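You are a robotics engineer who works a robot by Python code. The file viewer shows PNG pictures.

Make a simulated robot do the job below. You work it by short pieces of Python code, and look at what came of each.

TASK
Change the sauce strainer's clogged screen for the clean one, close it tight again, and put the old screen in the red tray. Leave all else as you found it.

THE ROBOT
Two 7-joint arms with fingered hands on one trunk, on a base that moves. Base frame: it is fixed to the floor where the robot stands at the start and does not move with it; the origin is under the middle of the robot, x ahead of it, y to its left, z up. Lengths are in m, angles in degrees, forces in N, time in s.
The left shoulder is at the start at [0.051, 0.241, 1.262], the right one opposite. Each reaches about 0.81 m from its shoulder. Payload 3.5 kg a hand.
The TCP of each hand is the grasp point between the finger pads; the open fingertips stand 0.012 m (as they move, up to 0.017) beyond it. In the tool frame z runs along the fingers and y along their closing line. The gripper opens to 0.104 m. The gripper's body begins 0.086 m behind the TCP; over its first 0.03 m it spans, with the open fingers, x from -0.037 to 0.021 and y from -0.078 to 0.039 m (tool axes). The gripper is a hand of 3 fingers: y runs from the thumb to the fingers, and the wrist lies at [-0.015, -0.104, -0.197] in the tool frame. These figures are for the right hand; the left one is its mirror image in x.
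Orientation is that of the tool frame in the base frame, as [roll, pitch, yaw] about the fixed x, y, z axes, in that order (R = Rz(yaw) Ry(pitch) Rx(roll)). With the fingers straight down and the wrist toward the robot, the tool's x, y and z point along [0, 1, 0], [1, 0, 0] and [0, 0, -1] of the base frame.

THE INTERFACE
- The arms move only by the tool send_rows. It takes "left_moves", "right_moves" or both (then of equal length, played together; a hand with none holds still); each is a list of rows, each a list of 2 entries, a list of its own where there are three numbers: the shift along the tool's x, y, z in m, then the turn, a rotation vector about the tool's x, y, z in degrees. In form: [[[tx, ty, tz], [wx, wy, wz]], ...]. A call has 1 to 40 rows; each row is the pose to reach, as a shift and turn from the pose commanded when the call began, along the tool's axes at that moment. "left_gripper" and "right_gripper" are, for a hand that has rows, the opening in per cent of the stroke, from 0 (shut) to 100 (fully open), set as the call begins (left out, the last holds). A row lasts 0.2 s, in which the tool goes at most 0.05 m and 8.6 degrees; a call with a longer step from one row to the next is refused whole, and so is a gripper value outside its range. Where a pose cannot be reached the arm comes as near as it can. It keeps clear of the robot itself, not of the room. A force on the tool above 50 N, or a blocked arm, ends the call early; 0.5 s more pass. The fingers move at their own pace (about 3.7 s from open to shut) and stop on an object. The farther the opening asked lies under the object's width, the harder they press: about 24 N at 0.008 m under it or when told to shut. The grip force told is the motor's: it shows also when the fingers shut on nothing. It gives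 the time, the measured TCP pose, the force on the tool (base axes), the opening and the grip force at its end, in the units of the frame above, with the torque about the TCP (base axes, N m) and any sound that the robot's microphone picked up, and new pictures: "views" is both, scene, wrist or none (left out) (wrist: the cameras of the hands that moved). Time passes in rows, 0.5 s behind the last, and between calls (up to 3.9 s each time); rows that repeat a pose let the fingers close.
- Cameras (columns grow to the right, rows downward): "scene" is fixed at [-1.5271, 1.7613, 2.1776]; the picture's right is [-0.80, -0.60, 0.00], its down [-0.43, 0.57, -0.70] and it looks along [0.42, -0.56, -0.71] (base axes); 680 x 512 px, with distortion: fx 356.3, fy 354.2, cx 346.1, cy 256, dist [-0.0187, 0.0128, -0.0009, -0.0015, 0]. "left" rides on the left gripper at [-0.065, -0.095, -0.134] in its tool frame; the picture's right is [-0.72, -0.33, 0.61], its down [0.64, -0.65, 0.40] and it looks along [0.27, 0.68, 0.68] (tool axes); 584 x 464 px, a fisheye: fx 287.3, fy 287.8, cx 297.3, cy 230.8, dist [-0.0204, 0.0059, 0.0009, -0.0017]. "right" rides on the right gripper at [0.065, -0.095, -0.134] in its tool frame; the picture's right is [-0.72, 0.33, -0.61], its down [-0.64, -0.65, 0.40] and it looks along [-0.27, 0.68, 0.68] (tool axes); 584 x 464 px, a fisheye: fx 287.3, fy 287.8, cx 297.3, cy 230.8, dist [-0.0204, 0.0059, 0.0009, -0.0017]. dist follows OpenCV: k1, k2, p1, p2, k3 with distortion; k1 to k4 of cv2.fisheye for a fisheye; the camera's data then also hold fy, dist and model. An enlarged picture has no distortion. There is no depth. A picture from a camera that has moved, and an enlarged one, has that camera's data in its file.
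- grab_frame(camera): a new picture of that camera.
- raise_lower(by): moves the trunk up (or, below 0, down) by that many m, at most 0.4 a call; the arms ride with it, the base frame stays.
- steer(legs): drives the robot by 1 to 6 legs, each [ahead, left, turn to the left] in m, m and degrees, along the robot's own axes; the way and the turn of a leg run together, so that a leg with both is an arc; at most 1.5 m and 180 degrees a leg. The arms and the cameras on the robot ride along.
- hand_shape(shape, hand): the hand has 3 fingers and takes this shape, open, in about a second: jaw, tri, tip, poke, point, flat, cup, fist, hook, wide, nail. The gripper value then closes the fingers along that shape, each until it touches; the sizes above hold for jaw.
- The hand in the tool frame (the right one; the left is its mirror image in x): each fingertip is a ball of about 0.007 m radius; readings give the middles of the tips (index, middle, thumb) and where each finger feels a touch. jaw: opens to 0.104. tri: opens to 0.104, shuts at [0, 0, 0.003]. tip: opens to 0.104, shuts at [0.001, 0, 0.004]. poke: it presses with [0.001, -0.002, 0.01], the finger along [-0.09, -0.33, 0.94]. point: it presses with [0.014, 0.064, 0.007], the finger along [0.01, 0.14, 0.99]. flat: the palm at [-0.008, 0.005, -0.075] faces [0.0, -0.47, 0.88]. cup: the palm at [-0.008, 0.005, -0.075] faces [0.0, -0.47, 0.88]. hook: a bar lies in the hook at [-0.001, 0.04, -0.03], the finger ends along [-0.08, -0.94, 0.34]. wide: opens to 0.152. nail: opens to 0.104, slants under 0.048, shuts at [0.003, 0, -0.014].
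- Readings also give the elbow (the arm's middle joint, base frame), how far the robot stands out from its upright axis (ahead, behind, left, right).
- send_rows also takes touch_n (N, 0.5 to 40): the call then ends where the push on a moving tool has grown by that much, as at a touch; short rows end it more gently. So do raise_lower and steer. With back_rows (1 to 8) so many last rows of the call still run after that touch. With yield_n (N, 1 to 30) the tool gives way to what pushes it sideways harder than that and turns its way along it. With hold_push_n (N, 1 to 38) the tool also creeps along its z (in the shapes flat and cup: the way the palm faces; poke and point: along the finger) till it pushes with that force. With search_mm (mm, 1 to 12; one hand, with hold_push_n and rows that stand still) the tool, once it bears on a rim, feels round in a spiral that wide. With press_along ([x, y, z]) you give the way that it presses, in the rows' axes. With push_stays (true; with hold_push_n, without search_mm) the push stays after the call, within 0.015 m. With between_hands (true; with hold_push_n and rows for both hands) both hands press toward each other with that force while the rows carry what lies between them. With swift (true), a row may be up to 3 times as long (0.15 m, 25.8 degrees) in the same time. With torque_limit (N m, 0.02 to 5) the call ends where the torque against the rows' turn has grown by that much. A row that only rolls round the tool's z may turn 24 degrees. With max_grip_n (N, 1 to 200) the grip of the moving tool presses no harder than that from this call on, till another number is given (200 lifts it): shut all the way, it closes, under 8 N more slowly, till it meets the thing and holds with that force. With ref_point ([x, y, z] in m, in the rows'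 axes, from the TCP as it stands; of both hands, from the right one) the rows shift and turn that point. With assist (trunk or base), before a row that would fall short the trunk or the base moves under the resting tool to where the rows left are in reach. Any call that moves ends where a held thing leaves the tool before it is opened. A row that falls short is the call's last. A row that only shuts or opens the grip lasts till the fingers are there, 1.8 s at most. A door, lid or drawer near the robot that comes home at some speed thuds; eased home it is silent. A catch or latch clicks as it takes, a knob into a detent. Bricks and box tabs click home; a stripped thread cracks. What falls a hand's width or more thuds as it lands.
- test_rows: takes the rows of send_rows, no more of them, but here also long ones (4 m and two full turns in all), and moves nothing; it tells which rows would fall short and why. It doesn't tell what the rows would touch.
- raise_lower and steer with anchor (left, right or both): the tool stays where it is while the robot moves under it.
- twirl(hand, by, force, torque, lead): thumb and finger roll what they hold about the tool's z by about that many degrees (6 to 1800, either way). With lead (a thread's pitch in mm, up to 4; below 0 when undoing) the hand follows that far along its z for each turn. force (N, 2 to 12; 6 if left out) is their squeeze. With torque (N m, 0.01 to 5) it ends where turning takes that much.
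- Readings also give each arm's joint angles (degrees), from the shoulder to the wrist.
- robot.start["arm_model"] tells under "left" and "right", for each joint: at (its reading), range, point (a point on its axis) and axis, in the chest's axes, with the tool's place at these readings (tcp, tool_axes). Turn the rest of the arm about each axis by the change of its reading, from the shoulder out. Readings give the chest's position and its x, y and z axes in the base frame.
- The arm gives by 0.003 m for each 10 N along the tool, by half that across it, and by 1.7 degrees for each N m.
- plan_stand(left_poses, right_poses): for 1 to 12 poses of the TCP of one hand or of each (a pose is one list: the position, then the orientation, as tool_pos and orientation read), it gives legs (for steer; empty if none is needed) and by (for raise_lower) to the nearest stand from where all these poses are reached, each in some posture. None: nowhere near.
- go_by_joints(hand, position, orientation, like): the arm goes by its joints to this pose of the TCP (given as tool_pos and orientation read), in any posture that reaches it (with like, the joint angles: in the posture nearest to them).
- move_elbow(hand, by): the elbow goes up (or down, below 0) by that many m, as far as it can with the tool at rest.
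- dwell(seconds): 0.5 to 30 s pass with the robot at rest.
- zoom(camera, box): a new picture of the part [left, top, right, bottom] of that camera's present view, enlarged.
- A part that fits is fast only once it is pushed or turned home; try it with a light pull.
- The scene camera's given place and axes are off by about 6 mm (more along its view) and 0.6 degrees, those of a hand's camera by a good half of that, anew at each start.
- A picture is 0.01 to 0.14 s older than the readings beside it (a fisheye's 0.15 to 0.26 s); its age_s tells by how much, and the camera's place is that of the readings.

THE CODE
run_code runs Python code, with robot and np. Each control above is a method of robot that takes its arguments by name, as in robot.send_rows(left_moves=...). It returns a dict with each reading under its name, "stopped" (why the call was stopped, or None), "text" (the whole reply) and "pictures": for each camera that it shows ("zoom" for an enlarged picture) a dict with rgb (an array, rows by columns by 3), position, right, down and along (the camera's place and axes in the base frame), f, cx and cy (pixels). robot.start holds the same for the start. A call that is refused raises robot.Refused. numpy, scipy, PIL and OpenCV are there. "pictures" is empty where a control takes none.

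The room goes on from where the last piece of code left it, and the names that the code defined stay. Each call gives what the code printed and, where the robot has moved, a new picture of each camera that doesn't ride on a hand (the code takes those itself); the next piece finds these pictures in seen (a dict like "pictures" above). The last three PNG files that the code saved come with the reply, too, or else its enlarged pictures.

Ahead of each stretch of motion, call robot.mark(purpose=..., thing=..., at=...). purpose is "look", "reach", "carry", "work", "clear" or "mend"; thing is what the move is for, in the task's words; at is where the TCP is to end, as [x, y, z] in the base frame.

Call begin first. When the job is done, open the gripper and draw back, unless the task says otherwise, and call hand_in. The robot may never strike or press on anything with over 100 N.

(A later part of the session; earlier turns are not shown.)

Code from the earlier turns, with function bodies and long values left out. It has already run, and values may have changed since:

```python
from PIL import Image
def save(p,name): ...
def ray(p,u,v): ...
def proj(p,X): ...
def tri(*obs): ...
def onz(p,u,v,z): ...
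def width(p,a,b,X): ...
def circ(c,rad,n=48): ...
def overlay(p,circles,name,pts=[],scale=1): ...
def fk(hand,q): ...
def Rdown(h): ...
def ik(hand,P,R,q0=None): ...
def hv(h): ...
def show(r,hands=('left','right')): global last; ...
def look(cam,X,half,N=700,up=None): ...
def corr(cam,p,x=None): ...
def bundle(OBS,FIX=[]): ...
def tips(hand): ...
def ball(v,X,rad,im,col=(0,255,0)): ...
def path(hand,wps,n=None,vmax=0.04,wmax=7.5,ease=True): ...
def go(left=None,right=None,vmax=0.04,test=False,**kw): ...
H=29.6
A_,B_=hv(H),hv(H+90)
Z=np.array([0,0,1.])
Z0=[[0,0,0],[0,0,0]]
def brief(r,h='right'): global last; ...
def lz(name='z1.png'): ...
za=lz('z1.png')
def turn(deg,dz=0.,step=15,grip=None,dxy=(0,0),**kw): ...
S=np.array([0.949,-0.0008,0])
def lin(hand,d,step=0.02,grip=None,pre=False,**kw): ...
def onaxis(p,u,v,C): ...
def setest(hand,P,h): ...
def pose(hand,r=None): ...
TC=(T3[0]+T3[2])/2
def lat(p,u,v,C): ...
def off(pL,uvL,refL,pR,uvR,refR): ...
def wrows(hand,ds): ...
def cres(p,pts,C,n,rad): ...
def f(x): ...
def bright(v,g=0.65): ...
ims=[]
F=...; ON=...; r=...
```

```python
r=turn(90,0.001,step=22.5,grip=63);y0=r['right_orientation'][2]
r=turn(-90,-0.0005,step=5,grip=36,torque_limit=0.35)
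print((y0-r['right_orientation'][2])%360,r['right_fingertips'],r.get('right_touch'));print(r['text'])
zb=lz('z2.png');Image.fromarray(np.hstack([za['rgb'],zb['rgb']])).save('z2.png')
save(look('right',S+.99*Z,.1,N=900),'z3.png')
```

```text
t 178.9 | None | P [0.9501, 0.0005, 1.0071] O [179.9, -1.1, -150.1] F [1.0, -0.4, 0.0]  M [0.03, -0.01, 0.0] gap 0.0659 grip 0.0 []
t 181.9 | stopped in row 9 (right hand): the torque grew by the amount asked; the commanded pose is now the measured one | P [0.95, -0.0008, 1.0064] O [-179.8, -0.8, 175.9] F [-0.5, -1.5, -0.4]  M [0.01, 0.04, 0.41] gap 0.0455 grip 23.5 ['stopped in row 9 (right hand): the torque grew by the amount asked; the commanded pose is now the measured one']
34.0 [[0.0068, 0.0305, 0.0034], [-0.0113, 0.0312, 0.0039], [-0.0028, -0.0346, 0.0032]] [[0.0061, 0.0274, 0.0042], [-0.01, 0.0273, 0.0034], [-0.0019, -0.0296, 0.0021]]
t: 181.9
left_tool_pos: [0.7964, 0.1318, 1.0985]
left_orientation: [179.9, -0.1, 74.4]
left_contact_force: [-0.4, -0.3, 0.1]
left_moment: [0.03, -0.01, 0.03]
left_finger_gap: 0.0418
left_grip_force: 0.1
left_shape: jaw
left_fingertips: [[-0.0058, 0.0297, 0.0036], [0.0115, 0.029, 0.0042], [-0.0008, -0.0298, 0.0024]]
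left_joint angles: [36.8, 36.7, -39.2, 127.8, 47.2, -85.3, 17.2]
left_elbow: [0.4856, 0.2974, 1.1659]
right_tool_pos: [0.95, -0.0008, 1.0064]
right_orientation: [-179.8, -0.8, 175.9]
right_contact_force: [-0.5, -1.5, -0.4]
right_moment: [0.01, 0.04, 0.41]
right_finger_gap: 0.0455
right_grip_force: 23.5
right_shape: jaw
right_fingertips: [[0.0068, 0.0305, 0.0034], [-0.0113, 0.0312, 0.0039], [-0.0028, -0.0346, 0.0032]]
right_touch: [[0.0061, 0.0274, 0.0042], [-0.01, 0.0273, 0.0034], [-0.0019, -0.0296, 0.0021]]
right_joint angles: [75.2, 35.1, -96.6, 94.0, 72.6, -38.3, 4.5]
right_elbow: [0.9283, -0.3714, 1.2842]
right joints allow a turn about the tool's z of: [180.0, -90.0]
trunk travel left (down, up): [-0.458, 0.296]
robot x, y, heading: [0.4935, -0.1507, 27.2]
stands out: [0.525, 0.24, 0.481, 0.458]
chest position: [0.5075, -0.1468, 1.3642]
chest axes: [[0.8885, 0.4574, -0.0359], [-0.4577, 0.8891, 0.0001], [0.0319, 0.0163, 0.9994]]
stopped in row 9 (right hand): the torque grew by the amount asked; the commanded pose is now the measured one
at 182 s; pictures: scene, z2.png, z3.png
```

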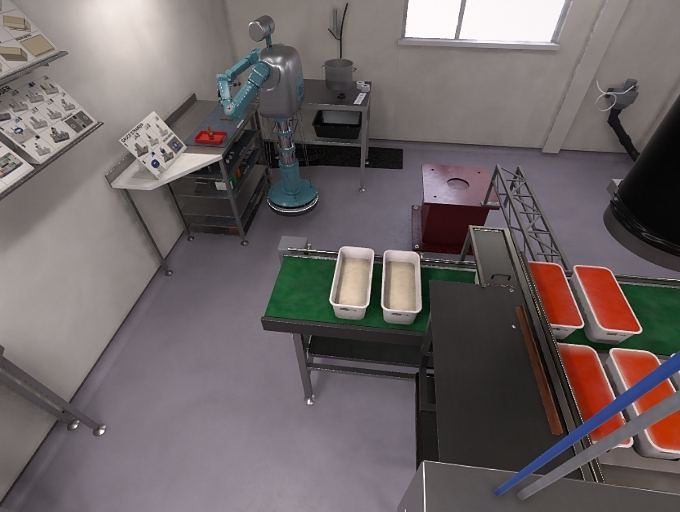

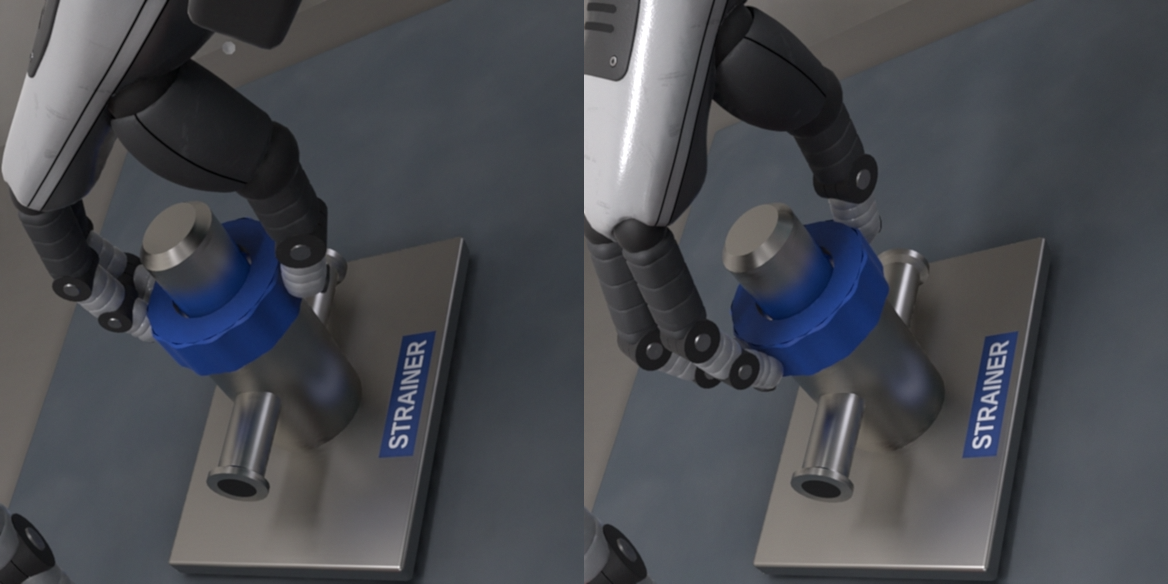

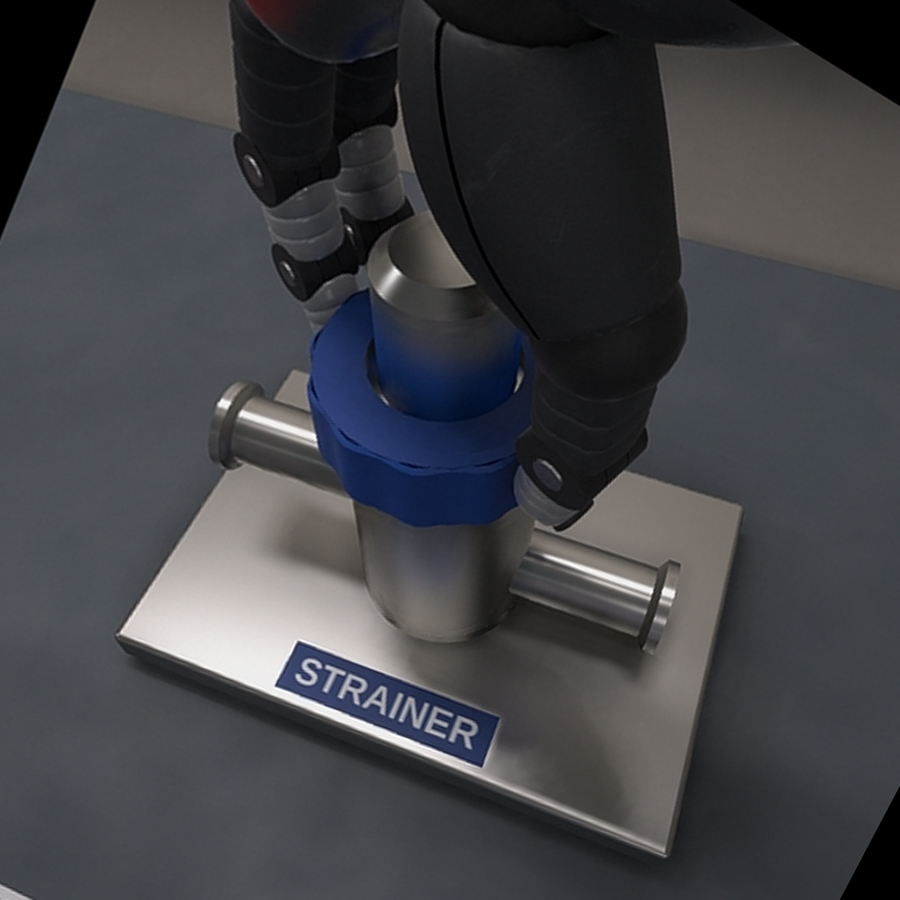

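```python
u,v=proj(robot.grab_frame(camera='left')['pictures']['left'],S+1.0*Z)[0];BN=[int(u-48),int(v-48),int(u+48),int(v+48)]
def nz(): return robot.zoom(camera='left',box=BN)['pictures']['zoom']
n0=nz();k0=look('left',S+1.005*Z,.04,N=800)
r=turn(-15,0,step=1.5,torque_limit=0.22);print(r['right_fingertips'],r.get('right_touch'))
```

```text
t 183.2 | stopped in row 4 (right hand): the torque grew by the amount asked; the commanded pose is now the measured one | P [0.9502, -0.001, 1.0063] O [-179.9, -0.7, 173.6] F [2.3, -0.8, -0.3]  M [0.02, 0.03, 0.64] gap 0.0452 grip 23.4 ['stopped in row 4 (right hand): the torque grew by the amount asked; the commanded pose is now the measured one']
[[0.0068, 0.032, 0.0035], [-0.0113, 0.0312, 0.0039], [-0.0008, -0.0339, 0.0033]] [[0.0059, 0.028, 0.0041], [-0.0088, 0.0272, 0.0034], [-0.0011, -0.0289, 0.0031]]
at 183 s; pictures: scene, 337_zoom.png, 339_zoom.png
```

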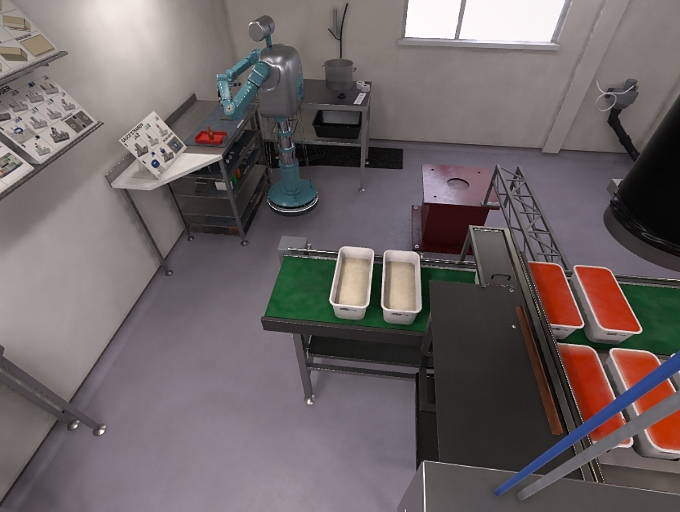

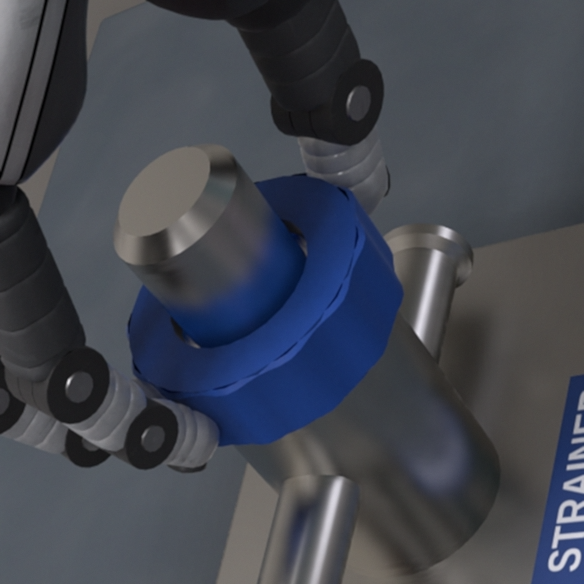

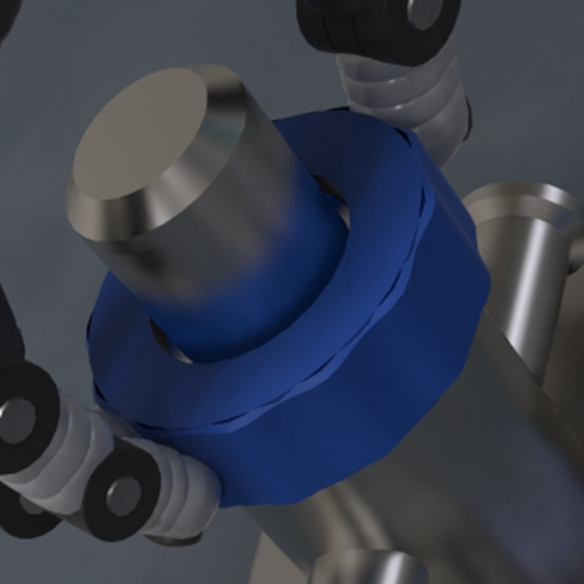

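```python
n1=nz();k1=look('left',S+1.005*Z,.04,N=800)
Image.fromarray(np.hstack([bright(k0),bright(k1)])).save('z1.png')
Image.fromarray(np.hstack([n0['rgb'],n1['rgb'],np.clip(np.abs(n0['rgb'].astype(int)-n1['rgb'])*5,0,255).astype(np.uint8)])).save('z2.png')
```

```text
at 183 s; pictures: z1.png, z2.png
```

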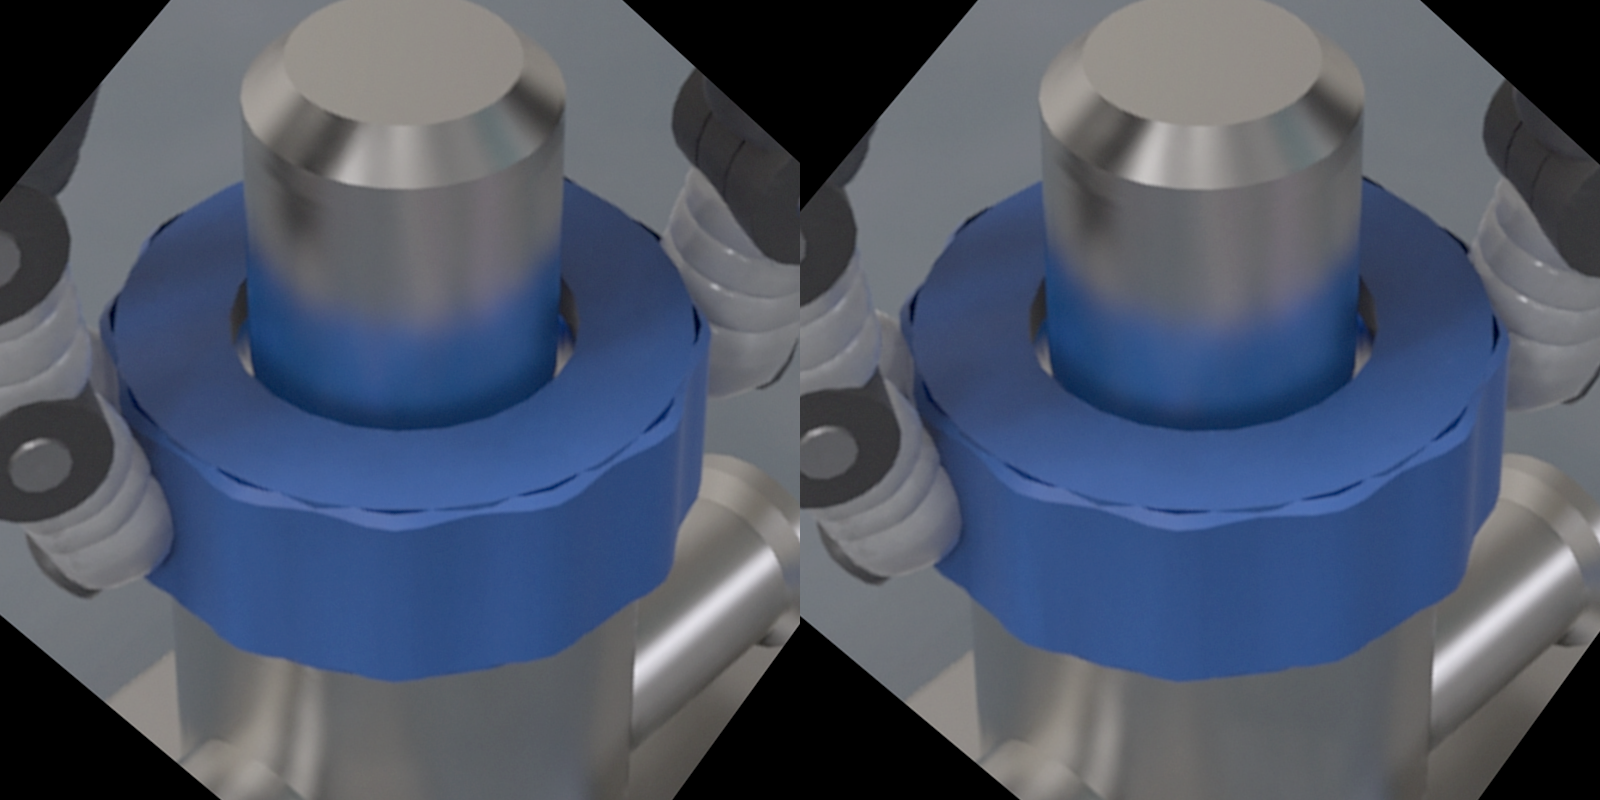

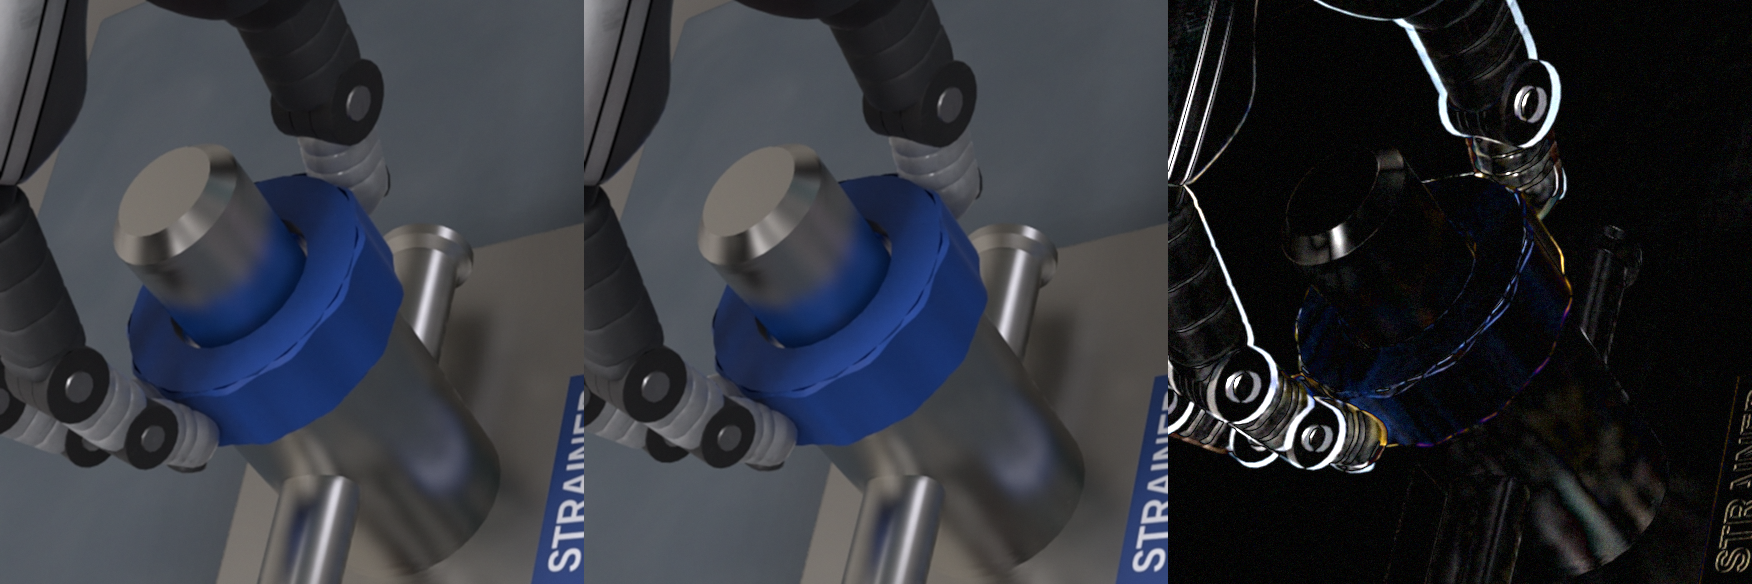

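```python
RE=S-0.06*A_-0.15*B_+1.16*Z;LE=S-0.06*A_+0.25*B_+1.16*Z
robot.mark(purpose='clear',thing='sauce strainer',at=RE.tolist())
r=brief(robot.send_rows(right_moves=[Z0],right_gripper=70))
k2=look('left',S+1.005*Z,.04,N=800)
P,R=pose('right')
Rt=[(P+0.075*Z,None),(RE,Rdown(H+45))];Lt=[(LE,Rdown(H-35))]
go(Lt,Rt,test=True)
r=go(Lt,Rt,vmax=0.03,right_gripper=100,left_gripper=100)
```

```text
t 184.4 | None | P [0.95, -0.0006, 1.0064] O [-179.8, -0.7, 172.5] F [0.1, -0.6, -1.0] [0.8, -0.09, -0.13] M [-0.02, -0.02, 0.02] gap 0.0742 grip 0.0 []
every row is in reach
left fingertips at the last pose, as now bent (base frame): [[0.801, 0.177, 1.157], [0.803, 0.195, 1.157], [0.743, 0.189, 1.158]]
right fingertips at the last pose, as now bent (base frame): [[0.977, -0.116, 1.157], [0.993, -0.122, 1.157], [0.958, -0.204, 1.158]]
t 186.9 stopped None
left [0.7724, 0.1855, 1.161] [179.8, -0.3, 84.4] F [-0.5, 0.7, -0.6] M [-0.01, -0.01, 0.0] gap 0.1013 grip 0.1
right [0.9702, -0.159, 1.1617] [180.0, -0.3, 164.7] F [-0.2, -0.1, -0.1] M [0.0, 0.01, -0.01] gap 0.1036 grip 0.0
at 187 s; pictures: scene, 347_zoom.png
```

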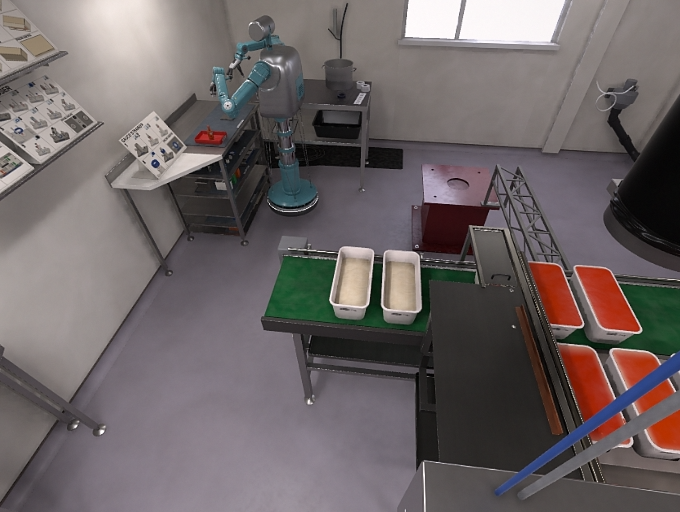

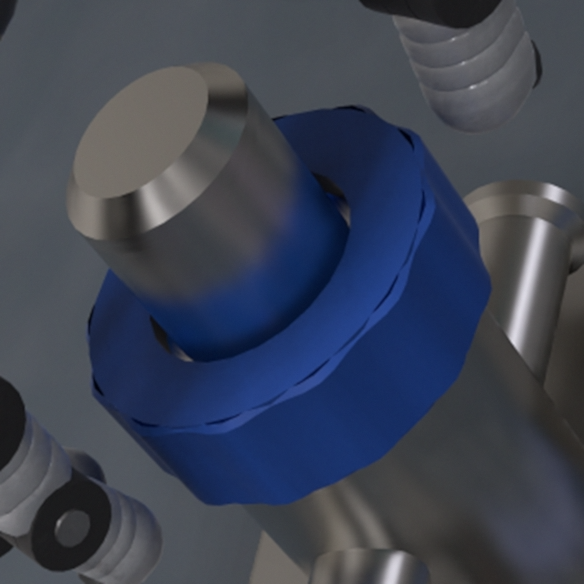

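```python
Image.fromarray(np.hstack([bright(k1),bright(k2)])).save('z1.png')
a=look('left',S+.97*Z,.1,N=600);b=look('right',S+.97*Z,.1,N=600);c=look('right',TC+.95*Z,.13,N=600)
Image.fromarray(np.hstack([a['rgb'],b['rgb'],c['rgb']])).save('z2.png')
save(robot.zoom(camera='scene',box=[150,70,290,175])['pictures']['zoom'],'z3.png')
```

```text
at 187 s; pictures: z1.png, z2.png, z3.png
```

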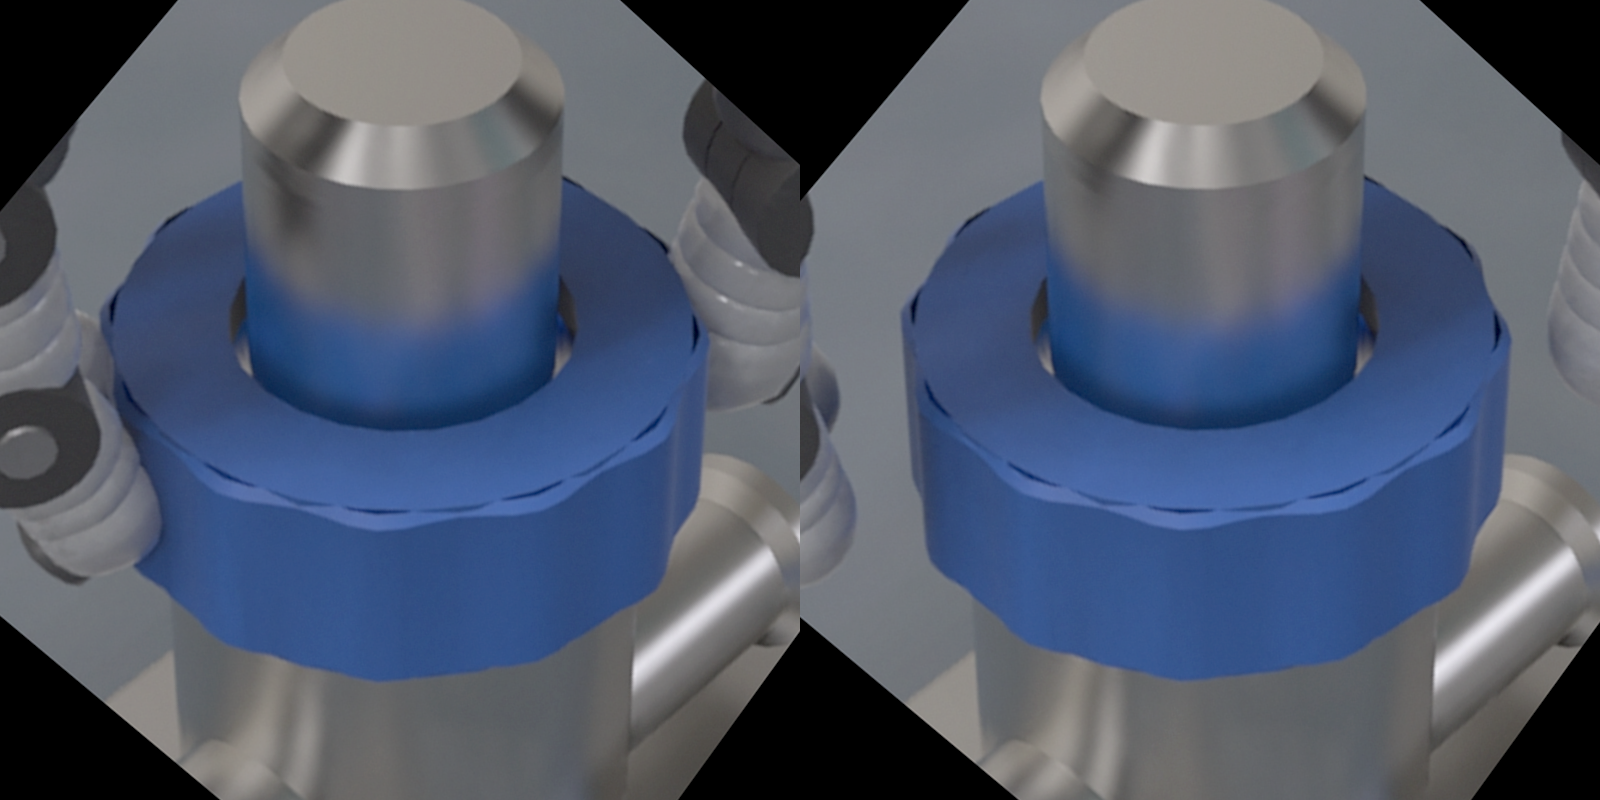

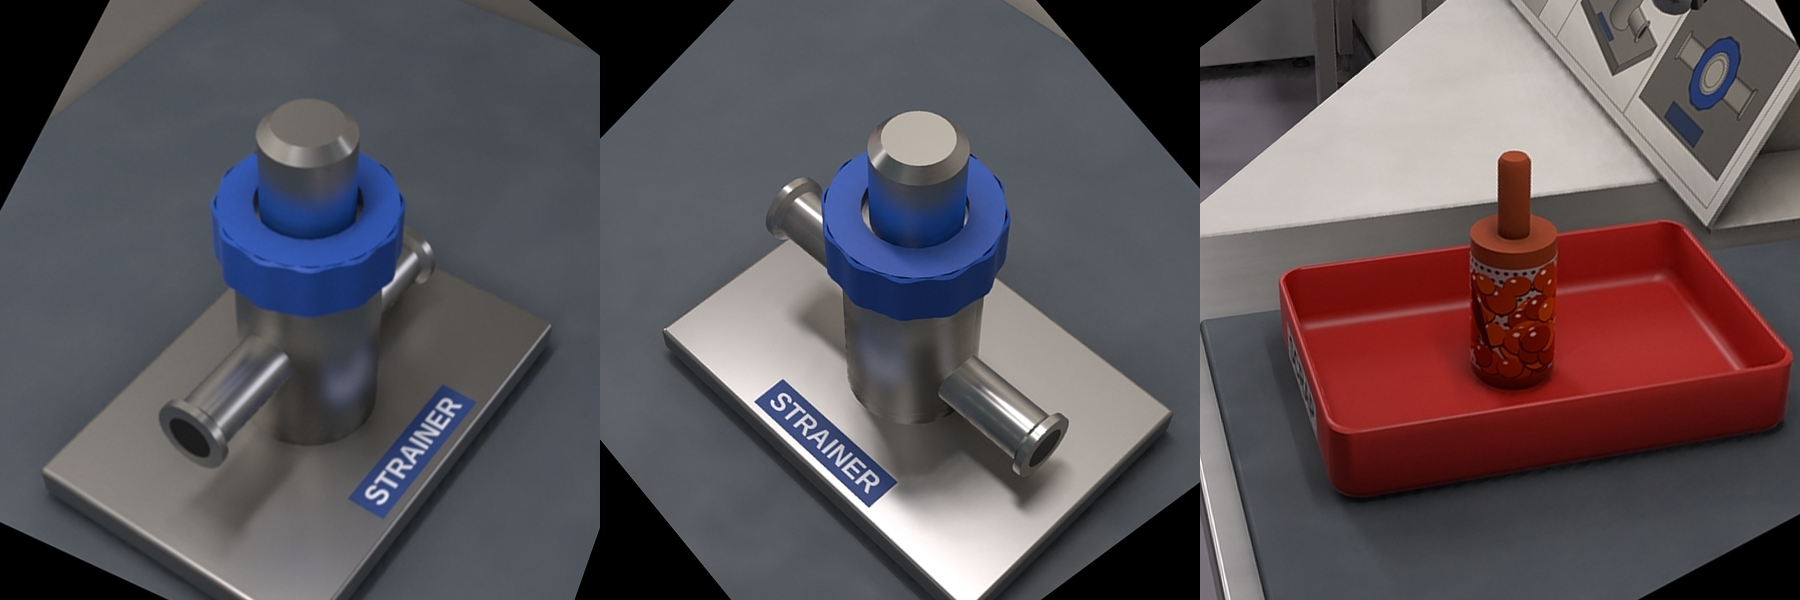

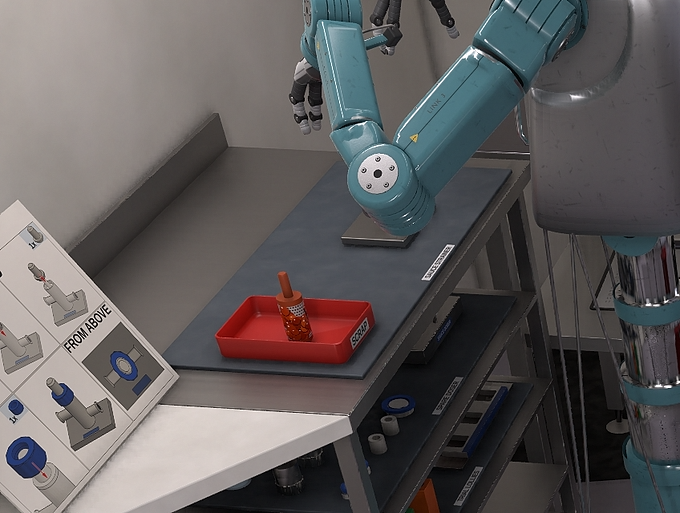

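Request:
hand_in()

```text
Handed in.
```

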